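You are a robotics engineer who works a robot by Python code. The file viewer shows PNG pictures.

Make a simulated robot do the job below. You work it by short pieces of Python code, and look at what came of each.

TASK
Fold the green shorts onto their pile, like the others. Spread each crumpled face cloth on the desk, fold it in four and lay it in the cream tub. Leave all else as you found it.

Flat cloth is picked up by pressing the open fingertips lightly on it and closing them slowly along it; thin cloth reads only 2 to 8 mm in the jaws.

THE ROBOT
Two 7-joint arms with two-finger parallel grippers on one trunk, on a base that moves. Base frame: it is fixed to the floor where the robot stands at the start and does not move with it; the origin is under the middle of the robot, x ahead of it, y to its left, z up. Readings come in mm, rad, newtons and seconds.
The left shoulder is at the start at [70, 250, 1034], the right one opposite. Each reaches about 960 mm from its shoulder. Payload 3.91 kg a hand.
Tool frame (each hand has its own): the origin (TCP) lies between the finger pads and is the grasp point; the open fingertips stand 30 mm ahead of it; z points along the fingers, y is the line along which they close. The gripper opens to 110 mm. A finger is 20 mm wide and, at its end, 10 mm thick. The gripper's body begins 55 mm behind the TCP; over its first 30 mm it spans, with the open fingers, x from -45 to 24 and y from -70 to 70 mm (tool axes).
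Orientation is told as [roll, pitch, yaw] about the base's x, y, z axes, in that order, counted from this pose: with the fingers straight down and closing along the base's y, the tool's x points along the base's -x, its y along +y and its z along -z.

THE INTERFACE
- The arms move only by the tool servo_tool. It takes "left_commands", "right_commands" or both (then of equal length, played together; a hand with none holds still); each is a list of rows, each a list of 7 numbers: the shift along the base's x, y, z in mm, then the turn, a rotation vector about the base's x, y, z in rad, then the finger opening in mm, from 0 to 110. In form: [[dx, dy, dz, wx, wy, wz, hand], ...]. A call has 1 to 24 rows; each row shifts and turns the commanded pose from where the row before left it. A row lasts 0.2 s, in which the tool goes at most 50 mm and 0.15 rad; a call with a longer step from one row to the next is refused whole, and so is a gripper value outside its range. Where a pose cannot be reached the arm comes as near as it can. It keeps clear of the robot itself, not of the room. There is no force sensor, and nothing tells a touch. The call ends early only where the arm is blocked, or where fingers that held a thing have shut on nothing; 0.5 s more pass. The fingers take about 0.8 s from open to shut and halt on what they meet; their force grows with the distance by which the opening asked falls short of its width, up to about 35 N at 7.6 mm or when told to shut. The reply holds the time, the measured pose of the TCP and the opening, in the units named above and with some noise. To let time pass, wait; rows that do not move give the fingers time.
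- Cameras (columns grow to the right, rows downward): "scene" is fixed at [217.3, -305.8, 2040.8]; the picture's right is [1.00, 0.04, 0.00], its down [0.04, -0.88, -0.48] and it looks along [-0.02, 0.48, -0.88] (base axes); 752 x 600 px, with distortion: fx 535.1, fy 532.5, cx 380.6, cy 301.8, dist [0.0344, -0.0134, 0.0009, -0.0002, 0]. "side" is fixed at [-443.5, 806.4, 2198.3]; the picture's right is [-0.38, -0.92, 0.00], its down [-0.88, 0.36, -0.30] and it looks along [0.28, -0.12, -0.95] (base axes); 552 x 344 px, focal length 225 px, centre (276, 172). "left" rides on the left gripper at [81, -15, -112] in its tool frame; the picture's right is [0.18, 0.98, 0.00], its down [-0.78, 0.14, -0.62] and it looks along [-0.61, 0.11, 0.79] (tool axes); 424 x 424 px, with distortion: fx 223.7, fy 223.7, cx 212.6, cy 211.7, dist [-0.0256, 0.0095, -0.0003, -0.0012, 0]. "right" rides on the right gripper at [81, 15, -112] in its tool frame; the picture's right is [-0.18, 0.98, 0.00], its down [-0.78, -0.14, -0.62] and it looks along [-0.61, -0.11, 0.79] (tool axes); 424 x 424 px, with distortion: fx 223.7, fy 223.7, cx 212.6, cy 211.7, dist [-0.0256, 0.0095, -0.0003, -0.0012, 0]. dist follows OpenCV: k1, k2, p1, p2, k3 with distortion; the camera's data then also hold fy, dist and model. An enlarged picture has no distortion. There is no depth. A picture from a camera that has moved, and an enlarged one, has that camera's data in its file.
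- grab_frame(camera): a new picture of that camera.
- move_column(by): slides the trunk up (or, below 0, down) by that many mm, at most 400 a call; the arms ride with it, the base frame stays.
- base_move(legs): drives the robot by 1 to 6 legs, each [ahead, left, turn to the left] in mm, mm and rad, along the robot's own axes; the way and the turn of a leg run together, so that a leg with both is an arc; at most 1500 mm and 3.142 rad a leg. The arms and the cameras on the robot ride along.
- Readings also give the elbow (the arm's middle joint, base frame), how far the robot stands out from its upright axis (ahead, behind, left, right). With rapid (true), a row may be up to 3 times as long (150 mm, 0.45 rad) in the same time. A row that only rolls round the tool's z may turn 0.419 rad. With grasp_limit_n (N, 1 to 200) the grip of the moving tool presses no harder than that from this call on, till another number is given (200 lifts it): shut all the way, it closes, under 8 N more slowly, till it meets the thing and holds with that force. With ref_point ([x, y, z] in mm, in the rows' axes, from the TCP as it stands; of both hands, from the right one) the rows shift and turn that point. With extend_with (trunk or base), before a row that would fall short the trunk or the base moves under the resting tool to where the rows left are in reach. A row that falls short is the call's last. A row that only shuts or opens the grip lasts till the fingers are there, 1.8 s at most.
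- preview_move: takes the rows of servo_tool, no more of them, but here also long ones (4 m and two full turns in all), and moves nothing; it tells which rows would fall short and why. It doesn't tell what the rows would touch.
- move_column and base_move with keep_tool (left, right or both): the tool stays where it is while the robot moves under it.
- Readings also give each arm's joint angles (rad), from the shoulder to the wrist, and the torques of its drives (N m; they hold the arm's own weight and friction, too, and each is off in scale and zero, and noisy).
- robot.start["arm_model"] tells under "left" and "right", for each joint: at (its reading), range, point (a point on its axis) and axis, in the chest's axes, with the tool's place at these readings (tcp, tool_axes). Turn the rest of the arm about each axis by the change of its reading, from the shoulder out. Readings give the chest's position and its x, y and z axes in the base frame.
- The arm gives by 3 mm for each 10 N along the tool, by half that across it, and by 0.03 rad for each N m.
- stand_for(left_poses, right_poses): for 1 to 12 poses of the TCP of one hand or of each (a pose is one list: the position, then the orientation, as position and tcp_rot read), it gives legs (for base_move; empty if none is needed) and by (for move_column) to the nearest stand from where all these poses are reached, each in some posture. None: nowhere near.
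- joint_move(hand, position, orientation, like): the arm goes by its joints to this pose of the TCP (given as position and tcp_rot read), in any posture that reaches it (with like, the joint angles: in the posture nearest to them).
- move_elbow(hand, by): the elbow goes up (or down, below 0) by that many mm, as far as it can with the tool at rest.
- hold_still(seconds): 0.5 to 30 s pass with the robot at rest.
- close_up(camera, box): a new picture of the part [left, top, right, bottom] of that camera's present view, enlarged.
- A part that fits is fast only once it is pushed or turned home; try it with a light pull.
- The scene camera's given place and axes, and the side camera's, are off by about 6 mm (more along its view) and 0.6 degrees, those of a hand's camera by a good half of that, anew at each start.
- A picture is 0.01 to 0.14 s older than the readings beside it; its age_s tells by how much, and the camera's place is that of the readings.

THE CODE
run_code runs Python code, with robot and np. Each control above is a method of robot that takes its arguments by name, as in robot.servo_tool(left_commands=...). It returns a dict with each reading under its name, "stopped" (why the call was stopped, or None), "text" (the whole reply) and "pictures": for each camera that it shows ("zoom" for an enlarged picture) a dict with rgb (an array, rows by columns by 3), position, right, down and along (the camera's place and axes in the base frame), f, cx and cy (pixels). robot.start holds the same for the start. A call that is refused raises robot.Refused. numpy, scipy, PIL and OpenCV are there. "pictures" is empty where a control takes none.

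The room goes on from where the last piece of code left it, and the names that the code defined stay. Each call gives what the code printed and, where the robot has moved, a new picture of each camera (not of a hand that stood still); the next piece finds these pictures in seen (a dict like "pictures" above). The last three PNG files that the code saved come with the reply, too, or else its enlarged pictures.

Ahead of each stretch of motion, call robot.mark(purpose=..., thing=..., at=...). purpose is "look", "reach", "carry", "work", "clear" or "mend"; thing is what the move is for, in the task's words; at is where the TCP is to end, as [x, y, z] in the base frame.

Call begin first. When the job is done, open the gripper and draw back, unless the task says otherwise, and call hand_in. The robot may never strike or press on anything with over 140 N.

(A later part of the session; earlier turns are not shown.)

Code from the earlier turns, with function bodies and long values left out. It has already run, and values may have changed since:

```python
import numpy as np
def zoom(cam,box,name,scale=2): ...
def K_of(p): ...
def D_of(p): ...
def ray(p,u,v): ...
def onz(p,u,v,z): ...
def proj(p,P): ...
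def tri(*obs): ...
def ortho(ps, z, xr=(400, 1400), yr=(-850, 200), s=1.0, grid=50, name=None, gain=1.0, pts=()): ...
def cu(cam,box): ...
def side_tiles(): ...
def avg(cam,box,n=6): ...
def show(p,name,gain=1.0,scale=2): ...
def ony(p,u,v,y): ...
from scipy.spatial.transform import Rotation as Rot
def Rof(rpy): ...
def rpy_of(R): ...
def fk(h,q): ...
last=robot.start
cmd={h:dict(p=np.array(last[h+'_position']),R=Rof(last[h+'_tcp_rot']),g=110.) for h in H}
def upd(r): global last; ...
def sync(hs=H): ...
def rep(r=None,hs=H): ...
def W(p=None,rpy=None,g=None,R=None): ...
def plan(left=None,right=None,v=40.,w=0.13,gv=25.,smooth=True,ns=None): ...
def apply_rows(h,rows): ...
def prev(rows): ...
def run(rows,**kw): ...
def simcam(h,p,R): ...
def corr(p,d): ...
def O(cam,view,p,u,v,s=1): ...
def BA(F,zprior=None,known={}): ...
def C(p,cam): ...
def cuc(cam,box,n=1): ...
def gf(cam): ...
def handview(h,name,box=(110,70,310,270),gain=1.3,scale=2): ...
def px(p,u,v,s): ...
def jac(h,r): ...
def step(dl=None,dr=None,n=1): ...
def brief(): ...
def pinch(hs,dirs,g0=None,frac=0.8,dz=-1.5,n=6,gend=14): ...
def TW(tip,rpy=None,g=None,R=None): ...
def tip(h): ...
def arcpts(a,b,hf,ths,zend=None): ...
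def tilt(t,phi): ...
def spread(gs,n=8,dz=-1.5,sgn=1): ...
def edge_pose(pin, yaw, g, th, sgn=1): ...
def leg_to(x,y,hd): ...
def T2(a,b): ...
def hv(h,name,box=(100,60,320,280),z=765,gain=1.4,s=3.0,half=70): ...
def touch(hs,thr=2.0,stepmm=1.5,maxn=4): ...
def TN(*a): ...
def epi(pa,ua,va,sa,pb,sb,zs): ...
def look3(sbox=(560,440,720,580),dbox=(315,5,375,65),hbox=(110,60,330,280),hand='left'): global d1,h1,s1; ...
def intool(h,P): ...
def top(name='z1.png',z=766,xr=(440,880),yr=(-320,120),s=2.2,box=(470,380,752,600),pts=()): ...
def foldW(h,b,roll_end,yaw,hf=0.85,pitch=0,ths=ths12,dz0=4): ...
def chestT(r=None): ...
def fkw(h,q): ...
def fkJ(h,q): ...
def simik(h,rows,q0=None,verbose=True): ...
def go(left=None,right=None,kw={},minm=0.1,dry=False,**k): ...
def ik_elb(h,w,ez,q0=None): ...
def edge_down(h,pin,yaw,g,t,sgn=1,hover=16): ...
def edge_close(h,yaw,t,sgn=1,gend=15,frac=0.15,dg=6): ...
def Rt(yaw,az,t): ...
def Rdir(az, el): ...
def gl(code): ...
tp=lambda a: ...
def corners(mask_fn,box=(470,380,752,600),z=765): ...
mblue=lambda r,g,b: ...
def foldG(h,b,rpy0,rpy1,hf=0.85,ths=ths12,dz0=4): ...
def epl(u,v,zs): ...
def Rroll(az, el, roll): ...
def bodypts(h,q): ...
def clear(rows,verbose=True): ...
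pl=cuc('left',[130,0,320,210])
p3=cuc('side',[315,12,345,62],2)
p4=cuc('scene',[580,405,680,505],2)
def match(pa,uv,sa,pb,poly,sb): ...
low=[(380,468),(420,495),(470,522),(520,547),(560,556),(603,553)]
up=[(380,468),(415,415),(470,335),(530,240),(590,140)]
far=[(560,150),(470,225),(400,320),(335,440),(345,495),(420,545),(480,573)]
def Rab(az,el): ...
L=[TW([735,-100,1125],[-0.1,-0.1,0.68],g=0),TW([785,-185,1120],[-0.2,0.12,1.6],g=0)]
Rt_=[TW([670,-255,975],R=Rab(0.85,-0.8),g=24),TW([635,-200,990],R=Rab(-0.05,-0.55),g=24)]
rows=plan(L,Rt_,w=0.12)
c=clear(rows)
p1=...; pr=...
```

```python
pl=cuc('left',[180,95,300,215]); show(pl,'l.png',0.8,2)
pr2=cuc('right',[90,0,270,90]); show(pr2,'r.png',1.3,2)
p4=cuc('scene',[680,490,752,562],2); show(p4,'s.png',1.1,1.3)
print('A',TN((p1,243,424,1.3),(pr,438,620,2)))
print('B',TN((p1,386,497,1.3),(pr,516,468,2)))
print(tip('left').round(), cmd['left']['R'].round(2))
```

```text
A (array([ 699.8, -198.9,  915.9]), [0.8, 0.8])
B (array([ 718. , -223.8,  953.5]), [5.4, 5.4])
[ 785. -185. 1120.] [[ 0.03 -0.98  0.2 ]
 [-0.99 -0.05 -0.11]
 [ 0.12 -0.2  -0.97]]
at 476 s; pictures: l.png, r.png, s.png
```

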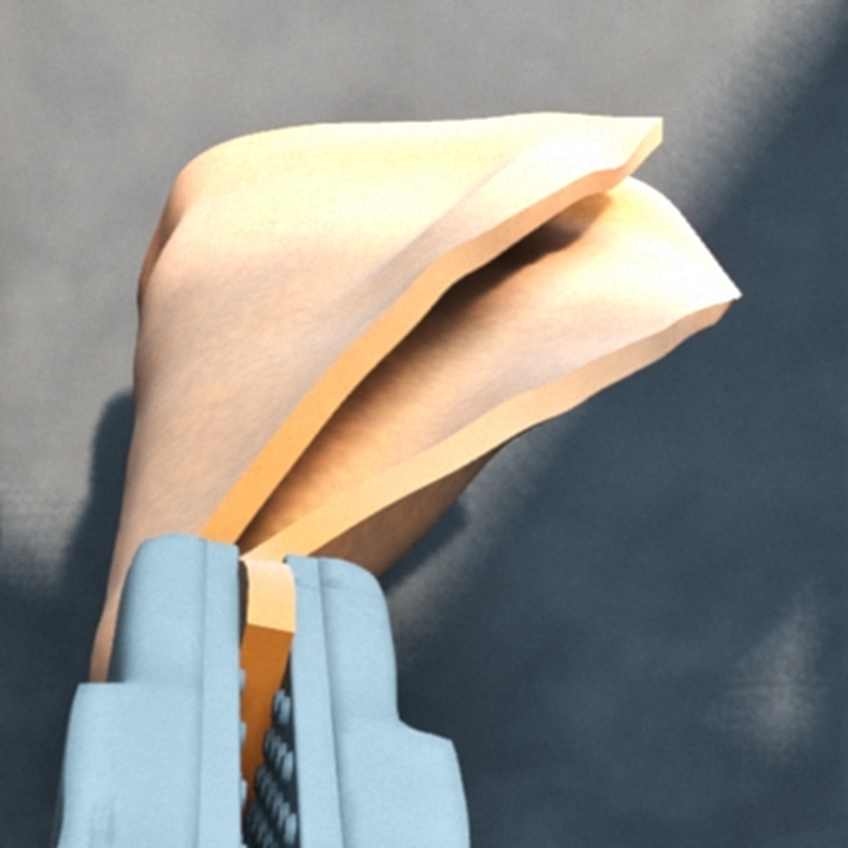

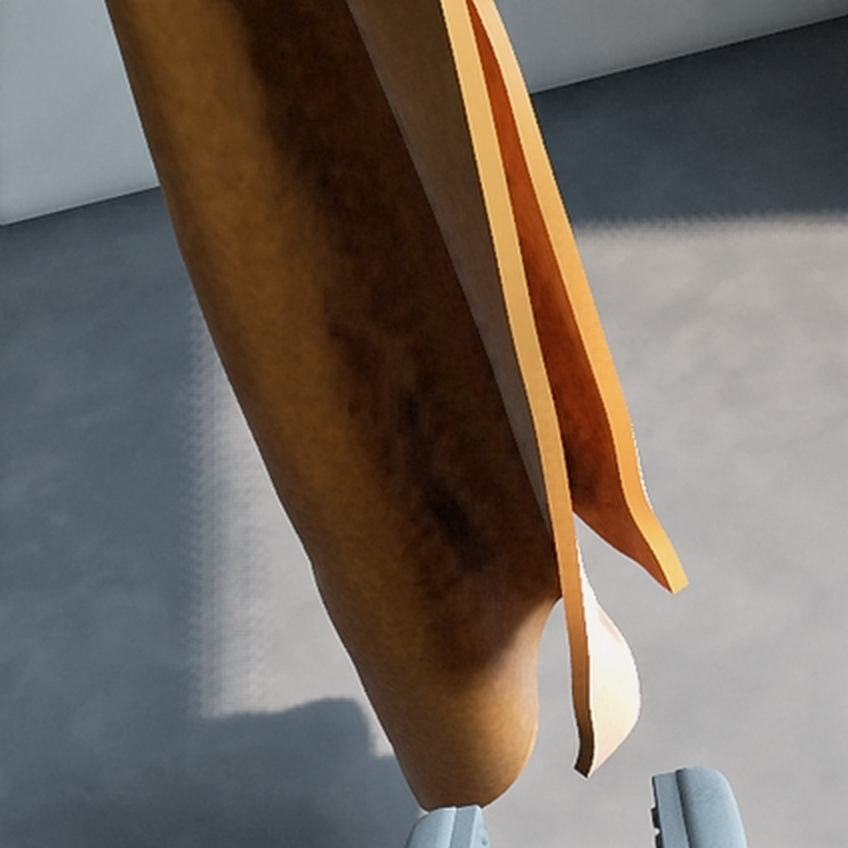

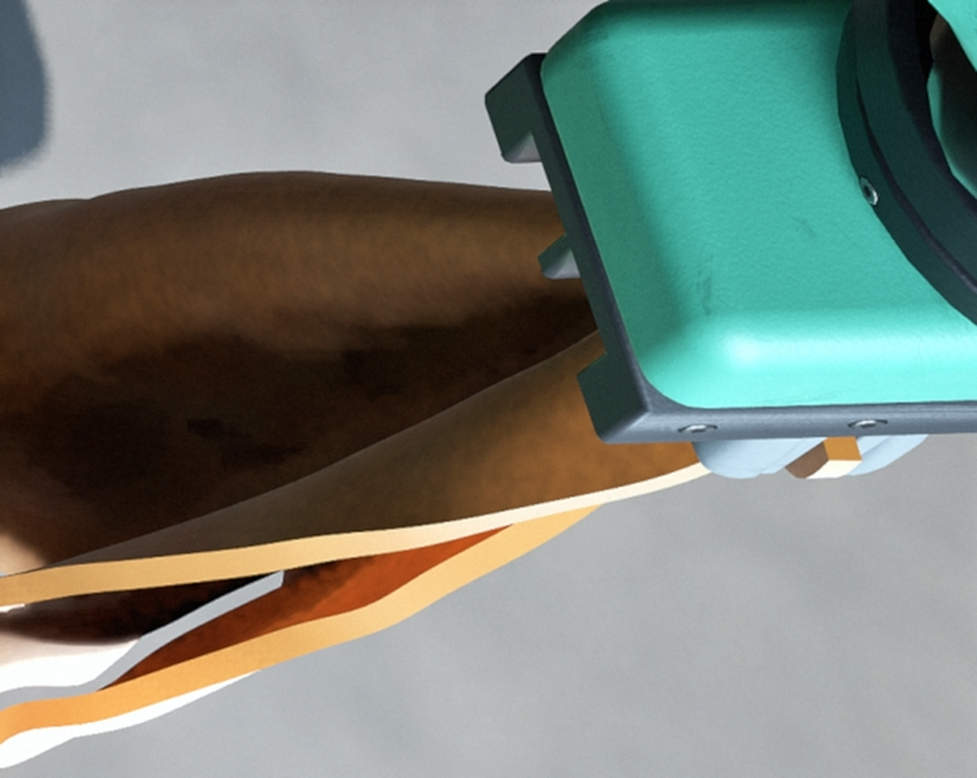

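```python
p4=cuc('scene',[635,520,725,580],1); show(p4,'s.png',1.0,1.3)
pr2=cuc('right',[180,50,280,170]); show(pr2,'r.png',1.1,2)
pl=cuc('left',[180,95,300,215]); show(pl,'l.png',0.8,2)
```

```text
at 476 s; pictures: s.png, r.png, l.png
```

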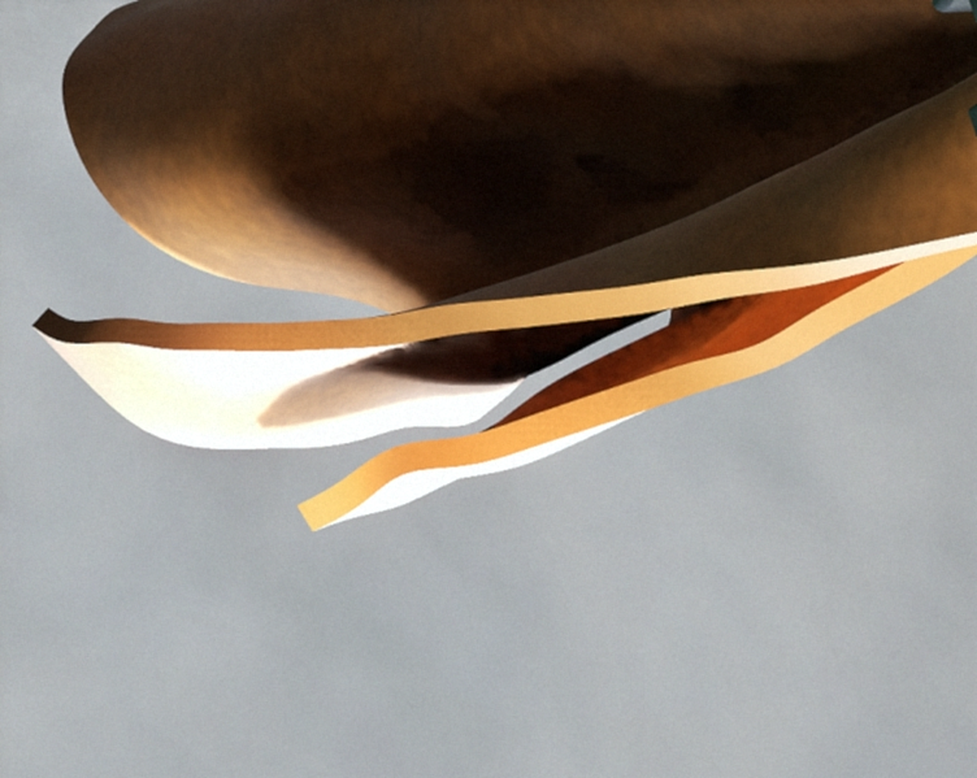

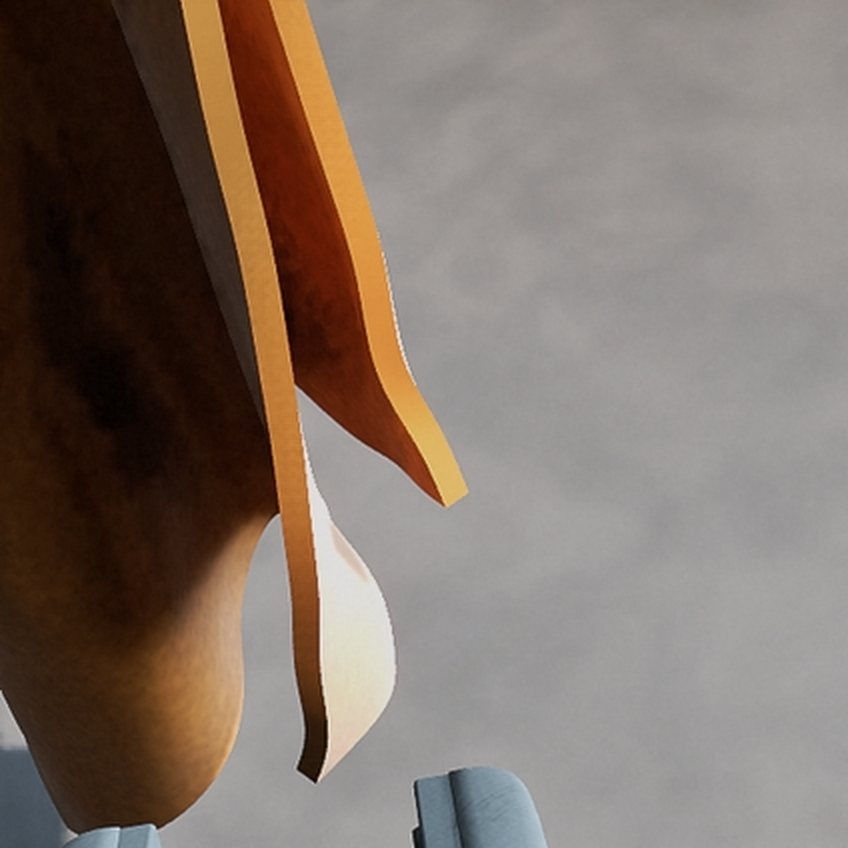

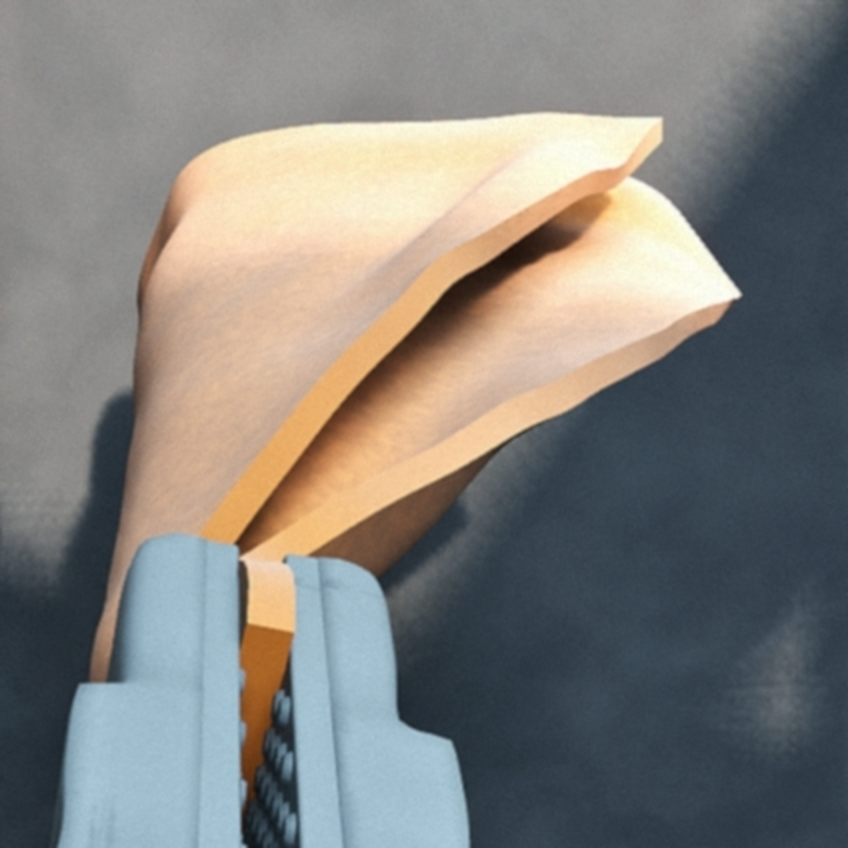

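```python
print('O2 r-l',TN((pr2,457,499,2),(pl,662,129,2)),' r-s',TN((pr2,457,499,2),(p4,306,518,1.3)),' l-s',TN((pl,662,129,2),(p4,306,518,1.3)))
print('B  r-l',TN((pr2,308,776,2),(pl,737,297,2)),' r-s',TN((pr2,308,776,2),(p4,40,317,1.3)))
e2l=[(662,129),(620,178),(560,203),(445,275),(330,400),(220,535)]
for uv in [(400,385),(370,275),(320,100),(288,0)]: print('e2',uv,match(pr2,uv,2,pl,e2l,2))
lowl=[(662,120),(600,116),(545,112),(450,121),(320,125)]
for uv in [(400,465),(350,432),(298,386)]: print('low',uv,match(pr2,uv,2,pl,lowl,2))
Bl=[(737,297),(700,325),(600,375),(500,425),(290,545)]
for uv in [(305,620),(290,470),(268,330),(235,170)]: print('Bedge',uv,match(pr2,uv,2,pl,Bl,2))
Rm=Rof(last['right_tcp_rot']); P=np.array(last['right_position']); print('right tip',P+30*Rm[:,2], 'pad corner proj',(proj(pr2,[P+Rm@[10,11.8,30]])*2).round())
```

```text
O2 r-l (array([ 740.6, -231.2,  924.9]), [0.7, 0.7])  r-s (array([ 731.3, -228.3,  936.8]), [2.8, 2.8])  l-s (array([ 740.2, -227.4,  920.3]), [2.8, 2.8])
B  r-l (array([ 710.6, -199.7,  899.8]), [1.3, 1.3])  r-s (array([ 704.6, -196.4,  910.1]), [2.6, 2.6])
e2 (400, 385) (array([ 746., -225.,  946.]), 0.0, array([634., 162.]))
e2 (370, 275) (array([ 749., -223.,  963.]), 0.0, array([617., 179.]))
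e2 (320, 100) (array([ 758., -220.,  985.]), 0.0, array([568., 200.]))
e2 (288, 0) (array([ 762., -218.,  996.]), 0.1, array([542., 214.]))
low (400, 465) (array([ 767., -225.,  907.]), 0.0, array([523., 114.]))
low (350, 432) (array([ 787., -218.,  897.]), 0.0, array([423., 122.]))
low (298, 386) (array([ 810., -210.,  889.]), 0.6, array([320., 125.]))
Bedge (305, 620) (array([ 717., -204.,  932.]), 0.0, array([728., 303.]))
Bedge (290, 470) (array([ 722., -206.,  958.]), 0.0, array([723., 308.]))
Bedge (268, 330) (array([ 727., -208.,  978.]), 0.0, array([711., 316.]))
Bedge (235, 170) (array([ 732., -208.,  997.]), 0.1, array([692., 329.]))
right tip [ 634.55102602 -199.3027358   991.7252274 ] pad corner proj [[386. 793.]]
at 476 s; pictures: none, as the robot has not moved
```

```python
z_=np.array([0.87,0.25,-0.42]); z_/=np.linalg.norm(z_); x_=np.array([0.29,0.15,0.94]); x_-=z_*(x_@z_); x_/=np.linalg.norm(x_); Rg=np.c_[x_,np.cross(z_,x_),z_]
G=np.array([738,-230,927.])+13*x_
robot.mark(purpose='reach',thing='orange face cloth',at=(G-8*z_).round().tolist())
Rt_=[TW(G-38*z_,R=Rg,g=16)]
rows=plan(None,Rt_,v=30); c=clear(rows); print(*c)
ok=go(right=Rt_,v=30)
pr3=cuc('right',[160,90,270,200]); show(pr3,'r.png',1.1,2)
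pl=cuc('left',[200,60,340,200]); show(pl,'l.png',0.8,2)
p4=cuc('scene',[635,520,725,590],1); show(p4,'s.png',1.0,1.3)
print(last['right_finger_gap'])
```

```text
sim right: margins [0.94 0.97 0.6  0.22 0.23 0.53 1.19] q_end [ 1.96  0.77 -1.96  2.24 -2.64  1.06  1.57] elbow_end [ 437. -642. 1139.] min y -642 min z 1139
[111. 111. 114. 121.] [964. 955. 946. 937.]
15.6
at 479 s; pictures: scene, right, side, r.png, l.png, s.png
```

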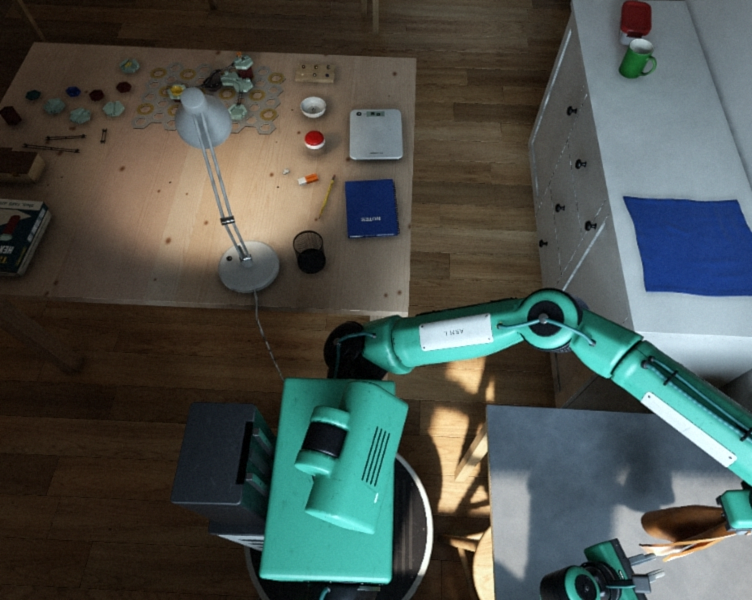

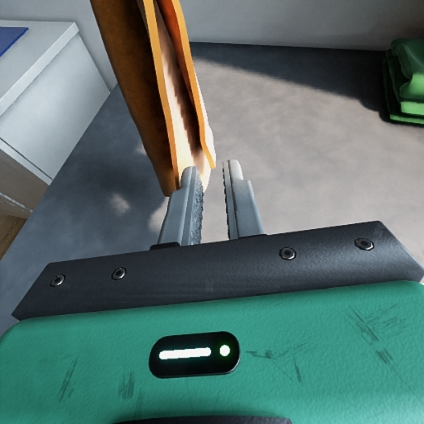

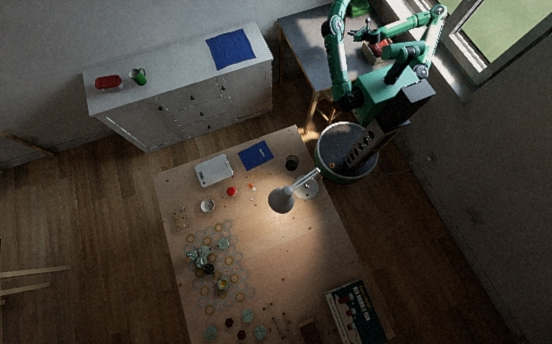

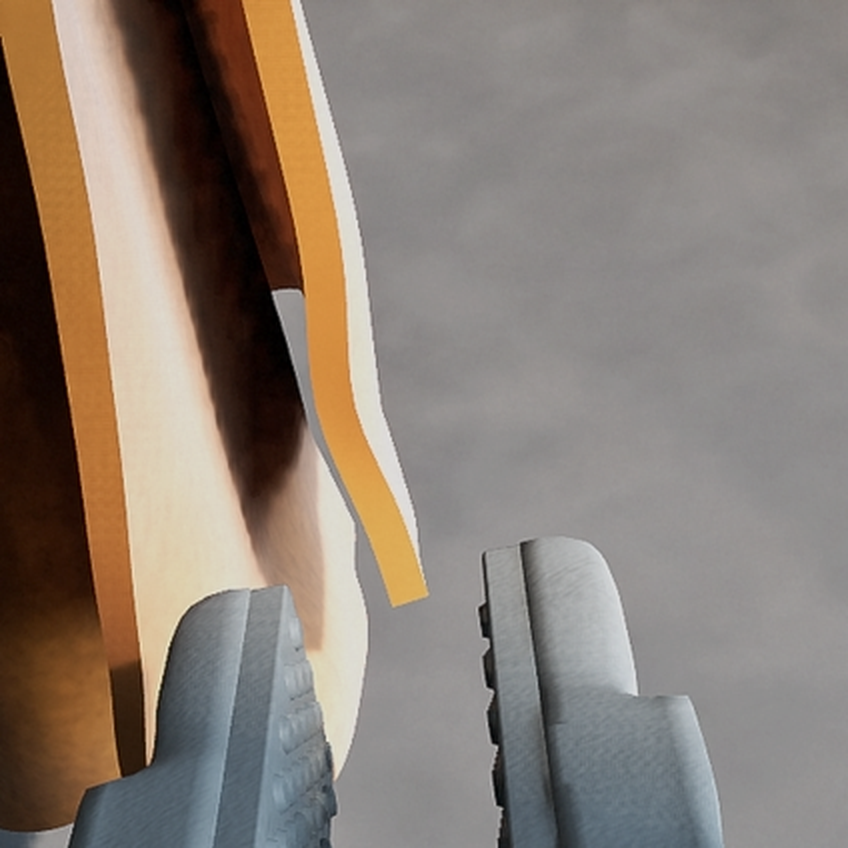

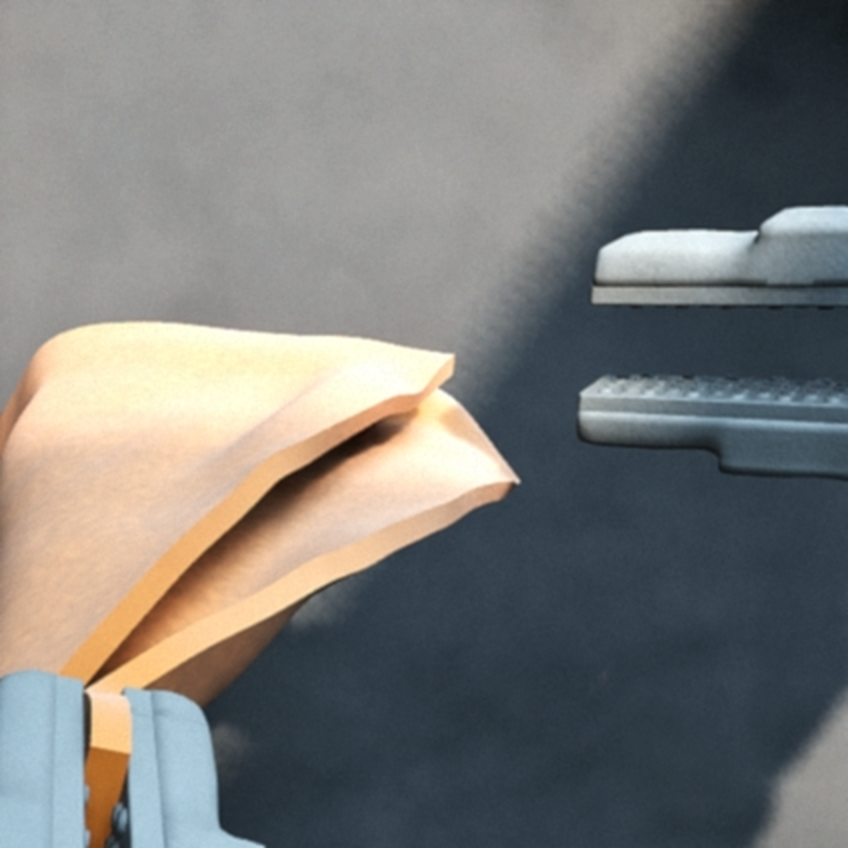

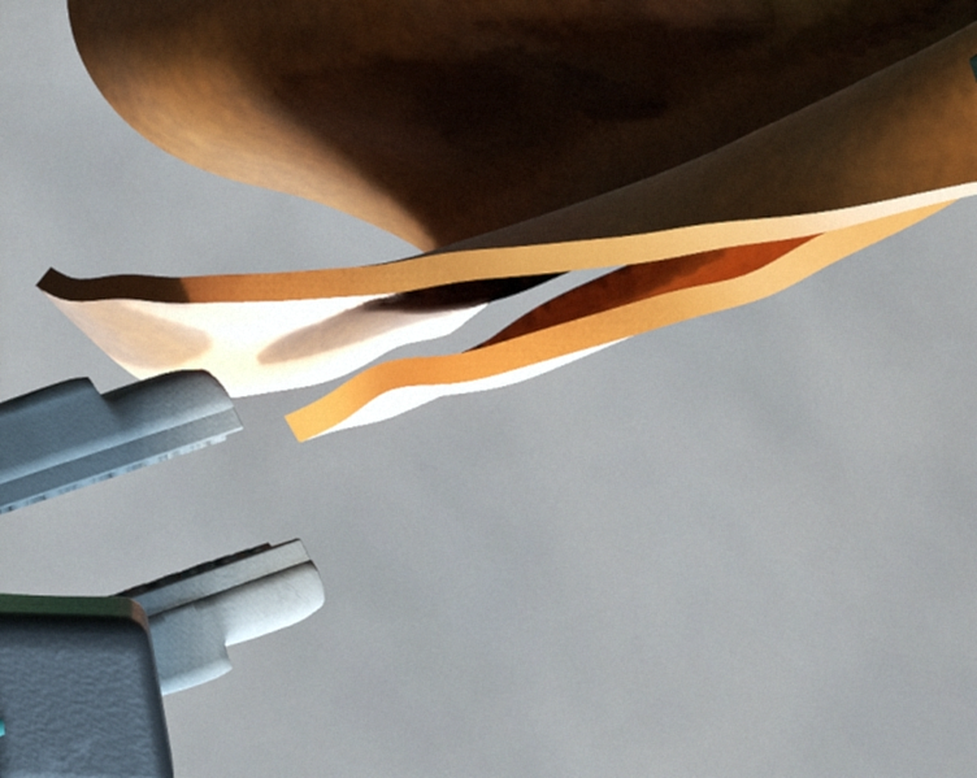

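```python
a=TN((pr3,410,601,2),(pl,454,364,2)); print('r-l',a,intool('right',a[0]))
b=TN((pr3,410,601,2),(pr2,457,499,2)); print('r-r',b,intool('right',b[0]))
f1=TN((pr3,484,552,2),(pl,591,303,2)); print('finger+',f1,intool('right',f1[0]))
f2=TN((pr3,287,586,2),(pl,580,394,2)); print('finger-',f2,intool('right',f2[0]))
Rm=Rof(last['right_tcp_rot']); P=np.array(last['right_position'])
for (u,v) in [(410,601),(340,425),(325,270),(110,600),(365,640),(484,552),(287,586)]:
    o,d=ray(pr3,*px(pr3,u,v,2)); ot=Rm.T@(o-P); dt=Rm.T@d
    print((u,v),[(ot+dt*(z-ot[2])/dt[2]).round(1).tolist() for z in (30,50,68,90)])
```

```text
r-l (array([ 736.9, -227.1,  930.1]), [3.2, 3.2]) [-11.6  -2.4  67.7]
r-r (array([ 735.4, -231. ,  931.6]), [0.7, 0.7]) [-11.6   1.   64.8]
finger+ (array([ 718.5, -244.7,  964.3]), [0.5, 0.5]) [ 8.9 10.8 32.7]
finger- (array([ 713.2, -227.6,  962.9]), [0.1, 0.1]) [ 8.6 -7.2 33. ]
(410, 601) [[6.6, 4.0, 30.0], [-3.4, 2.3, 50.0], [-12.4, 0.7, 68.0], [-23.4, -1.2, 90.0]]
(340, 425) [[23.8, 1.1, 30.0], [16.3, -1.1, 50.0], [9.5, -3.0, 68.0], [1.2, -5.3, 90.0]]
(325, 270) [[36.6, 2.5, 30.0], [30.9, 0.6, 50.0], [25.7, -1.2, 68.0], [19.4, -3.3, 90.0]]
(110, 600) [[11.6, -22.8, 30.0], [2.3, -28.4, 50.0], [-6.0, -33.3, 68.0], [-16.2, -39.4, 90.0]]
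(365, 640) [[3.4, -0.8, 30.0], [-7.0, -3.2, 50.0], [-16.4, -5.4, 68.0], [-27.9, -8.0, 90.0]]
(484, 552) [[10.1, 11.3, 30.0], [0.6, 10.7, 50.0], [-7.9, 10.0, 68.0], [-18.4, 9.3, 90.0]]
(287, 586) [[10.0, -6.7, 30.0], [0.6, -9.9, 50.0], [-8.0, -12.8, 68.0], [-18.4, -16.4, 90.0]]
at 479 s; pictures: none, as the robot has not moved
```

```python
Rm=cmd['right']['R']; t0=tip('right')
t1=t0+Rm@[1,-1.5,28]; t2=t0+Rm@[1,-1.5,57]
robot.mark(purpose='reach',thing='orange face cloth',at=(t2-30*Rm[:,2]).round().tolist())
go(right=[TW(t1,R=Rm,g=16),TW(t2,R=Rm,g=16)],v=15)
pr4=cuc('right',[160,110,270,220]); show(pr4,'r.png',1.1,2)
pl=cuc('left',[200,60,340,200]); show(pl,'l.png',0.8,2)
```

```text
at 483 s; pictures: scene, right, side, r.png, l.png
```

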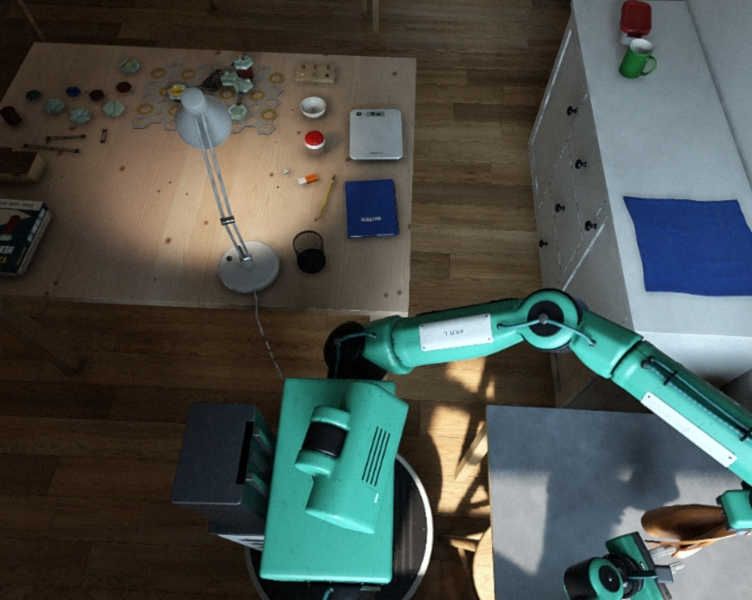

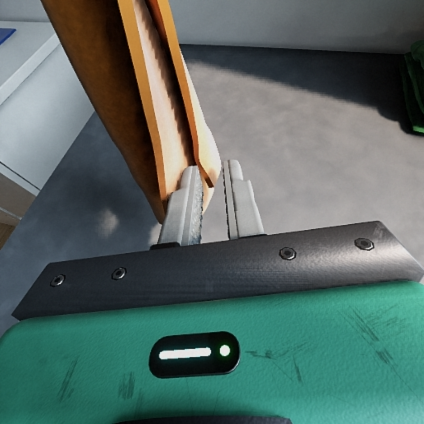

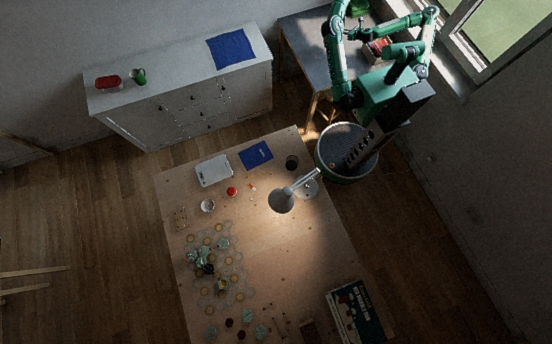

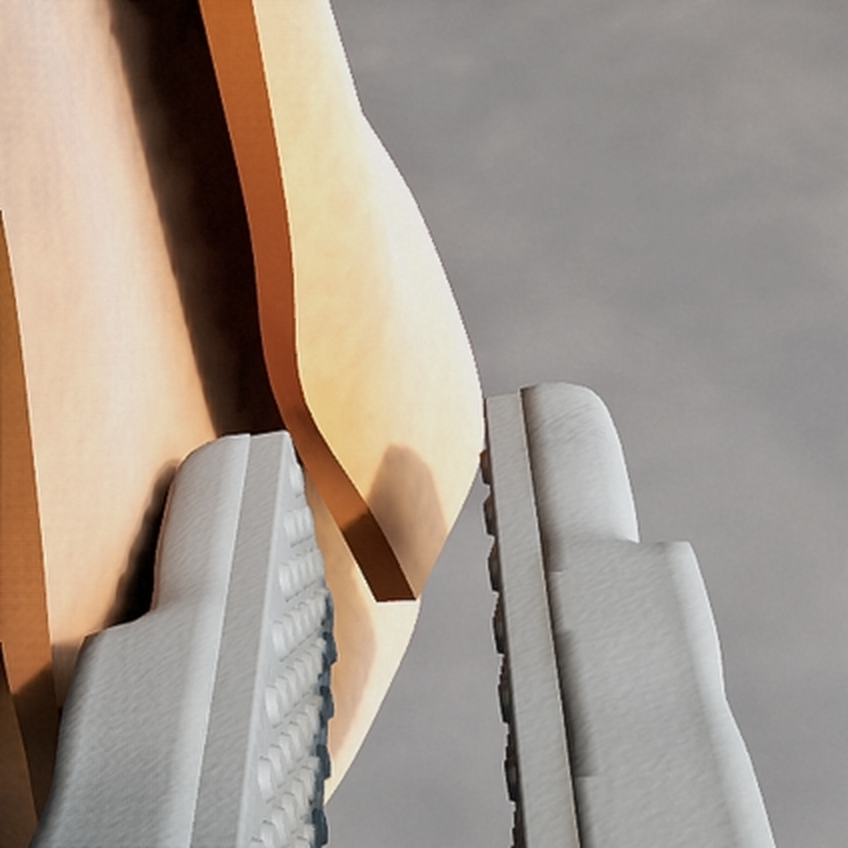

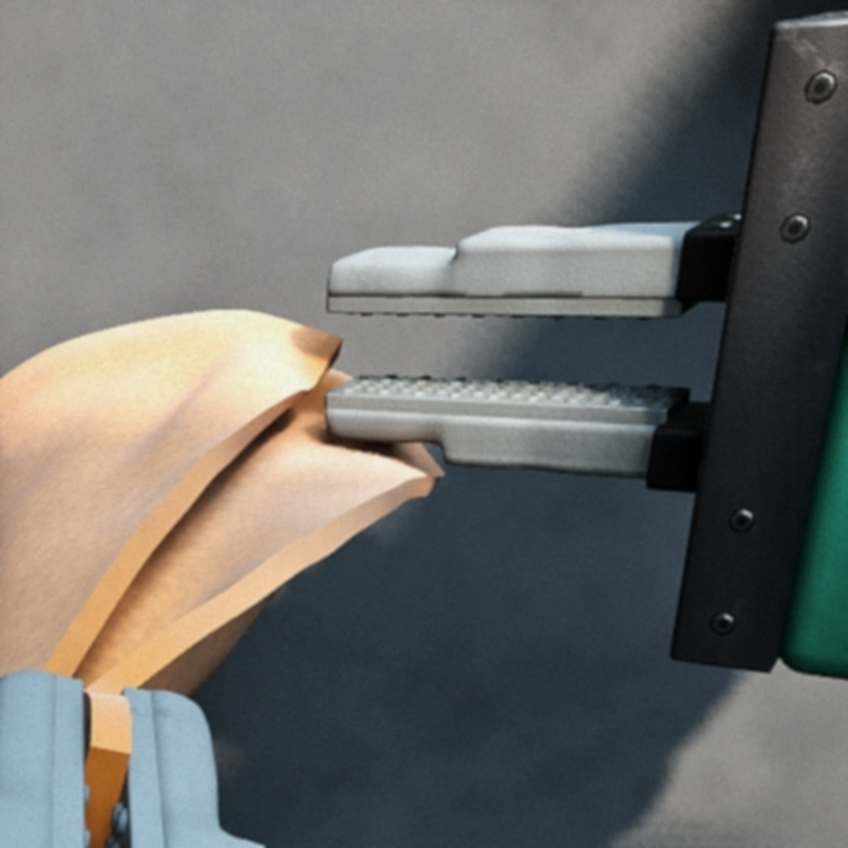

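```python
pr4=cuc('right',[160,110,270,220]); show(pr4,'r.png',1.1,2)
pl=cuc('left',[220,90,300,170]); show(pl,'l.png',0.8,2)
p4=cuc('scene',[645,525,715,581],1); show(p4,'s.png',1.0,1.3)
```

```text
at 486 s; pictures: r.png, l.png, s.png
```

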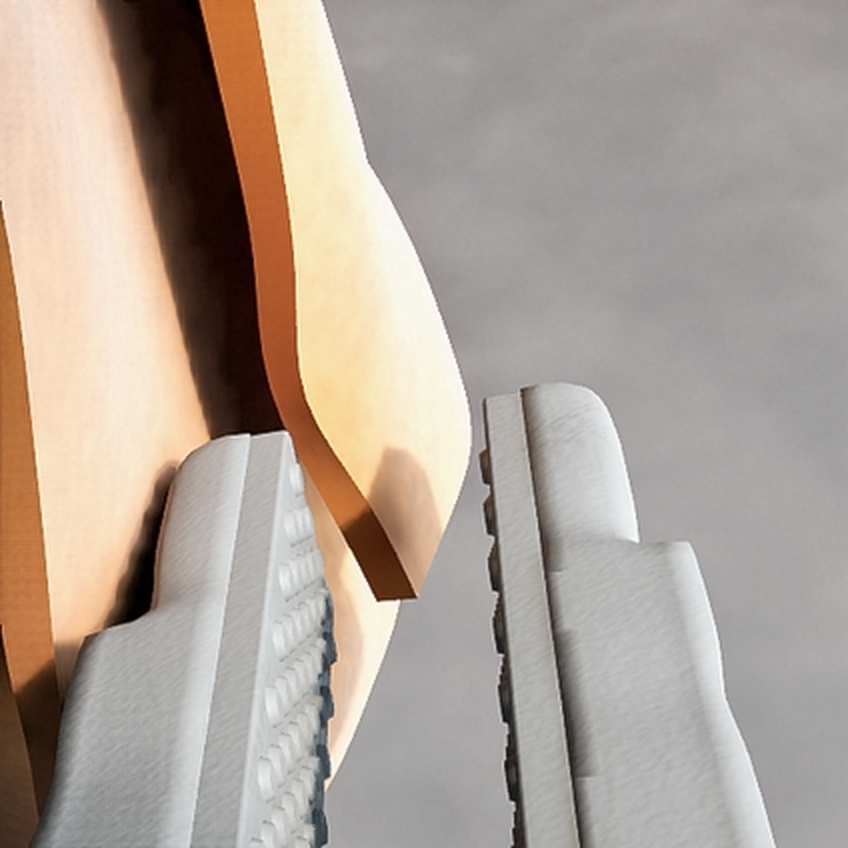

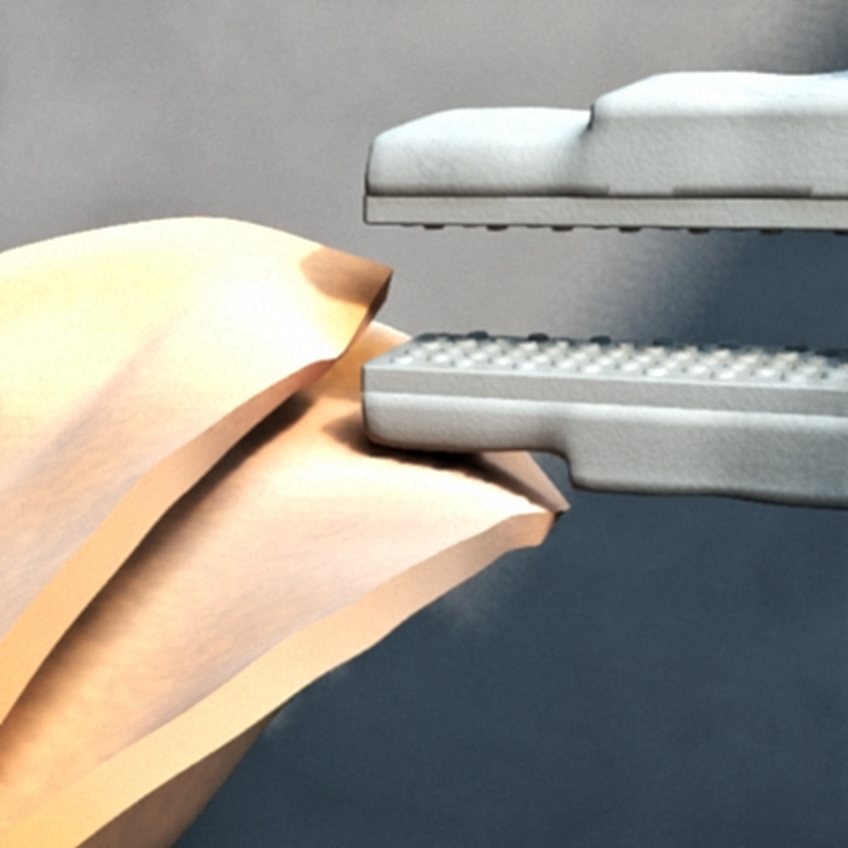

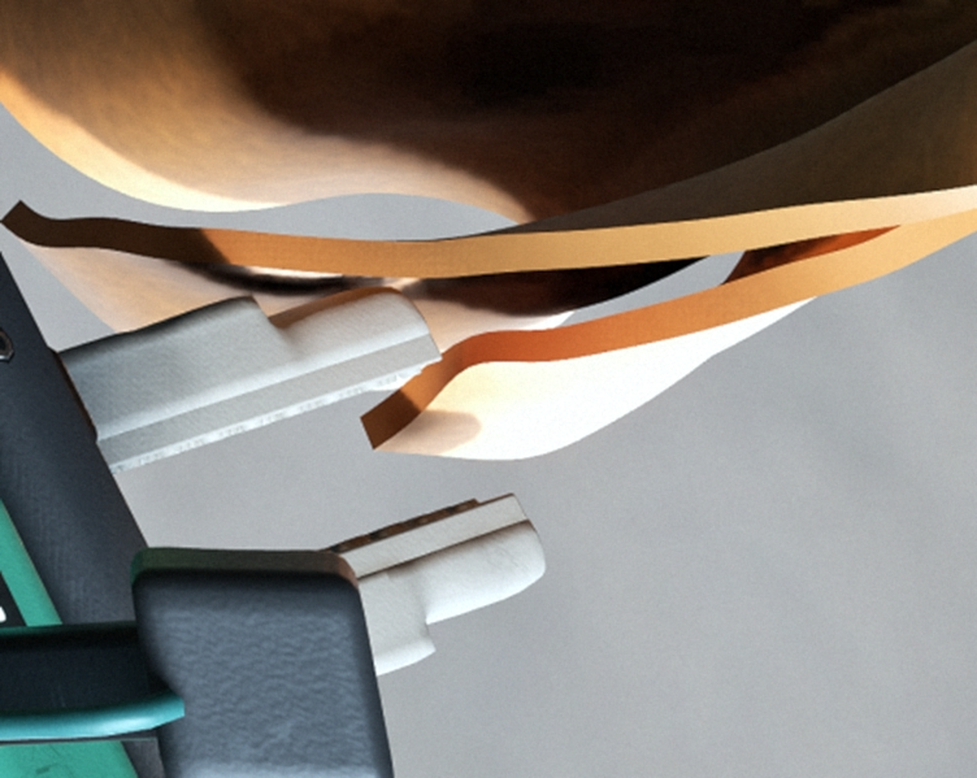

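```python
a=TN((pr4,396,600,2),(pl,389,280,2)); print('corner',a,intool('right',a[0]))
a=TN((pr4,283,390,2),(pl,325,365,2)); print('kink',a,intool('right',a[0]))
Rm=cmd['right']['R']; t0=tip('right')
Rn=Rm@Rot.from_rotvec([0,0,-0.35]).as_matrix()      # top (tool +x) leans to tool -y
Rn=Rot.from_rotvec([0,0,-0.1]).as_matrix()@Rn@Rot.from_rotvec([0,0.13,0]).as_matrix()
print(Rn.round(2))
robot.mark(purpose='mend',thing='orange face cloth',at=(t0-30*Rn[:,2]).round().tolist())
rows=plan(None,[TW(t0+Rm@[1,1,0],R=Rn,g=13)]); print(*clear(rows))
go(right=[TW(t0+Rm@[1,1,0],R=Rn,g=13)],w=0.1)
robot.hold_still(seconds=0.6)
pr4=cuc('right',[160,110,270,220]); show(pr4,'r.png',1.1,2)
pl=cuc('left',[220,90,300,170]); show(pl,'l.png',0.8,2)
p4=cuc('scene',[645,525,715,581],1); show(p4,'s.png',1.0,1.3)
```

```text
corner (array([ 761.7, -219.6,  914.4]), [0.4, 0.4]) [-15.5  -2.2  40.3]
kink (array([ 767.3, -210.1,  939.4]), [0.3, 0.3]) [11.  -8.1 37.1]
[[ 0.19  0.33  0.92]
 [ 0.44 -0.87  0.22]
 [ 0.88  0.37 -0.31]]
 sim right: margins [ 1.05  1.05  0.5   0.41 -0.02  0.94  1.47] q_end [ 1.92  0.65 -2.07  2.1  -2.88  1.06  1.44] elbow_end [ 470. -605. 1135.] min y -613 min z 1130
[103. 107. 113.] [914. 909. 900.]
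 sim right: margins [ 1.05  1.05  0.5   0.41 -0.02  0.94  1.46] q_end [ 1.92  0.65 -2.07  2.1  -2.88  1.06  1.44] elbow_end [ 470. -605. 1135.] min y -614 min z 1129
NOT RUN: every row is in reach (limit warning)
at 487 s; pictures: scene, side, r.png, l.png, s.png
```

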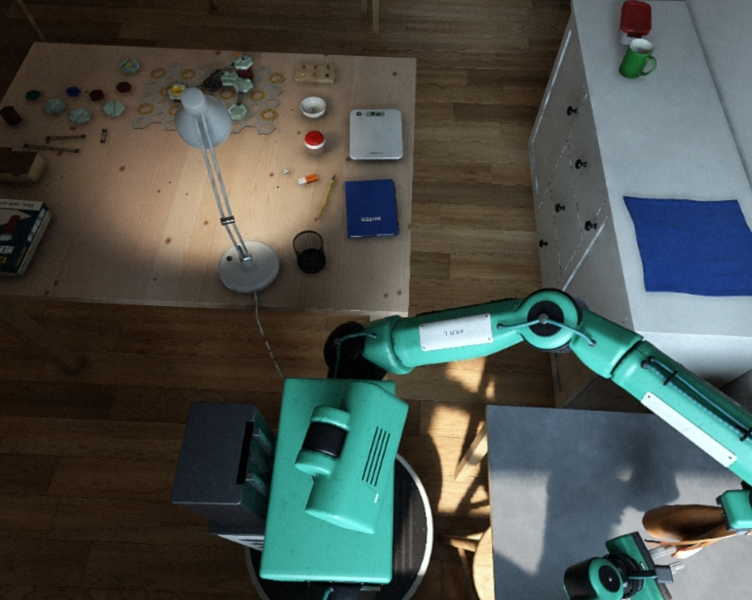

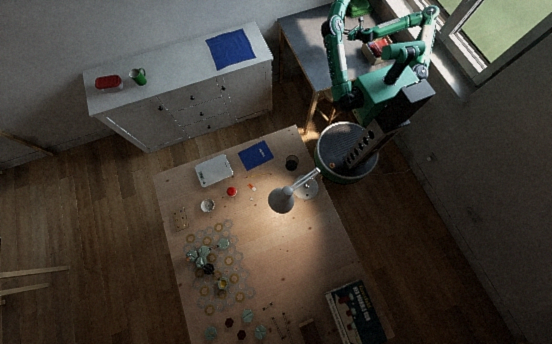

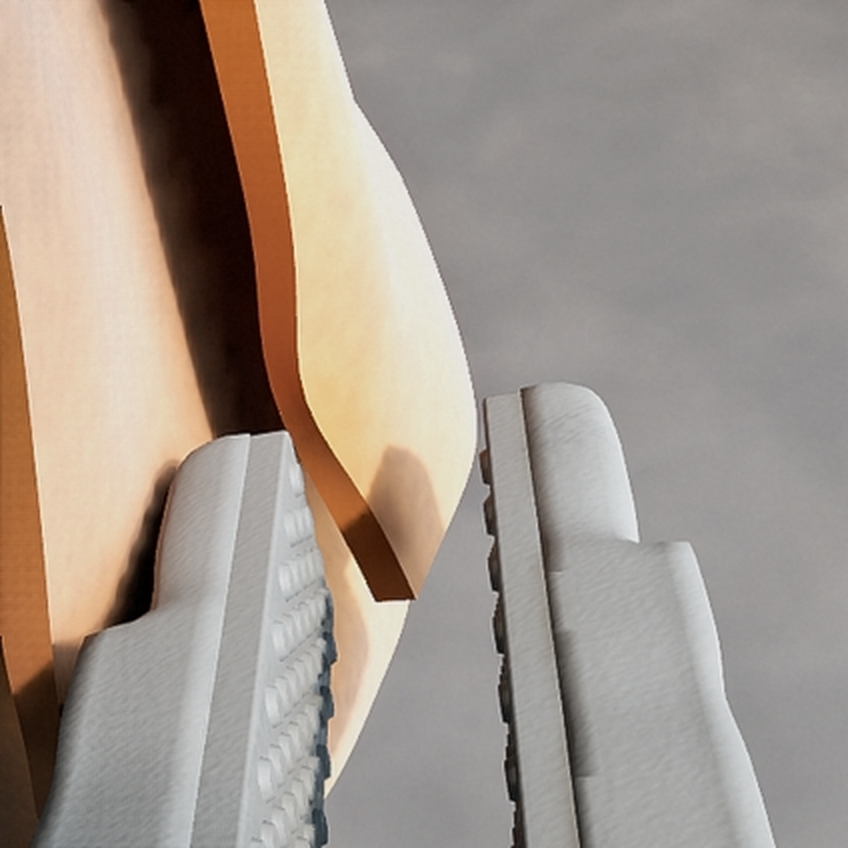

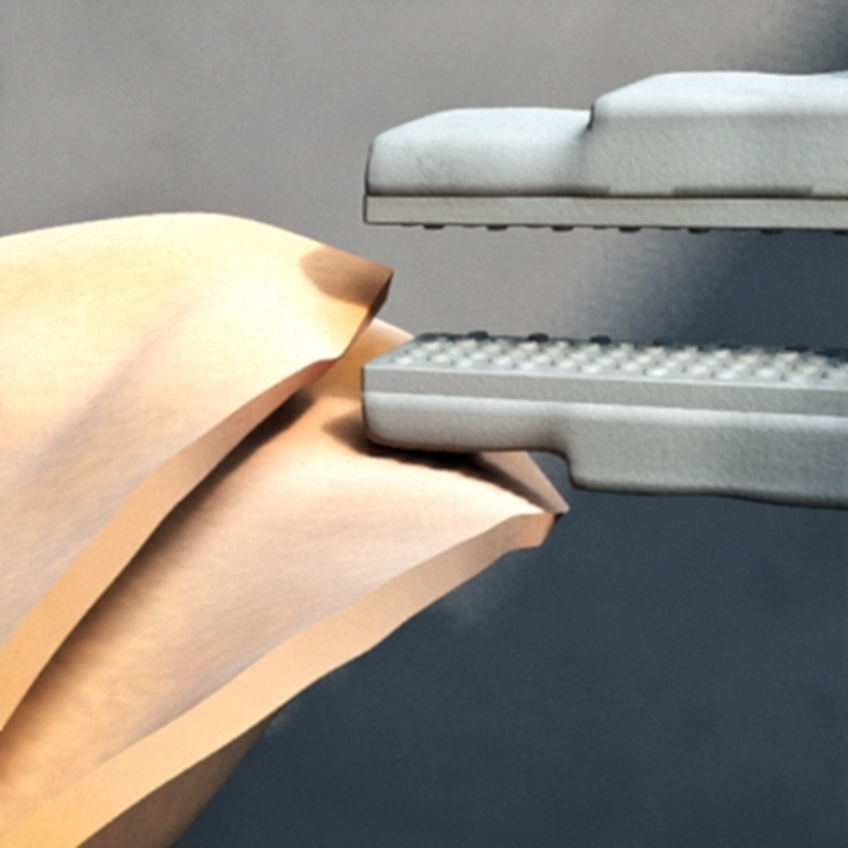

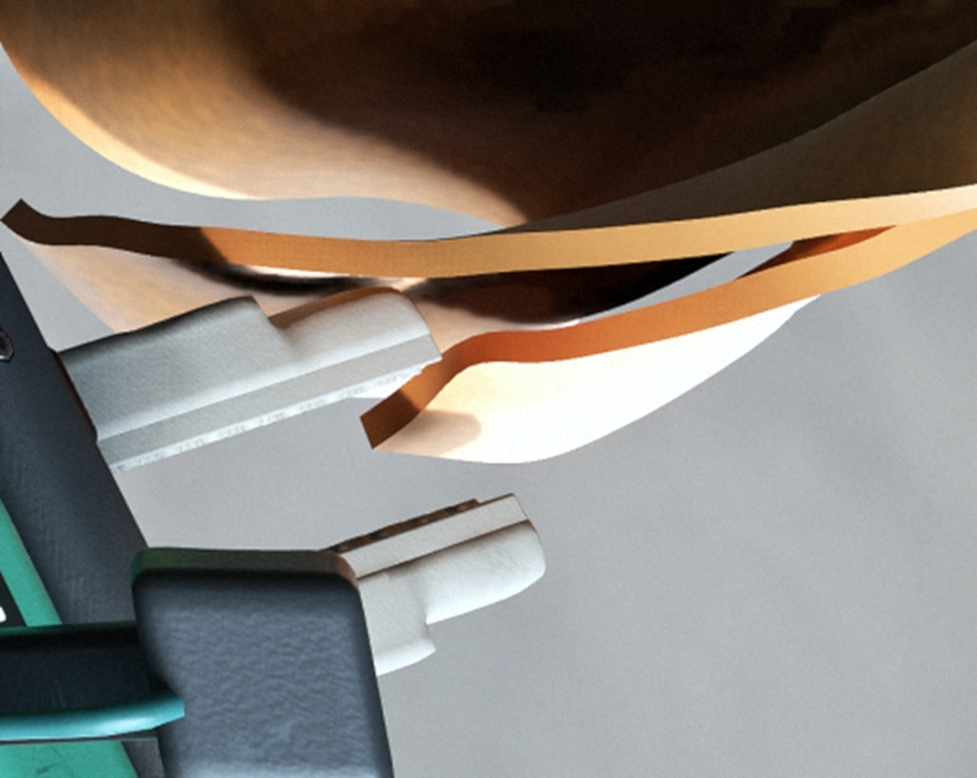

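```python
Rm=cmd['right']['R']; t0=tip('right')
Rn=Rm@Rot.from_rotvec([0,0,-0.3]).as_matrix()
t1=t0+Rm@[-2.5,-3.5,-1]
robot.mark(purpose='mend',thing='orange face cloth',at=(t1-30*Rn[:,2]).round().tolist())
go(right=[TW(t1,R=Rn,g=16)],w=0.1,minm=0.05)
robot.hold_still(seconds=0.8)
pr4=cuc('right',[160,110,270,220]); show(pr4,'r.png',1.1,2)
pl=cuc('left',[220,90,300,170]); show(pl,'l.png',0.8,2)
p4=cuc('scene',[645,525,715,581],1); show(p4,'s.png',1.0,1.3)
```

```text
at 489 s; pictures: scene, right, side, r.png, l.png, s.png
```

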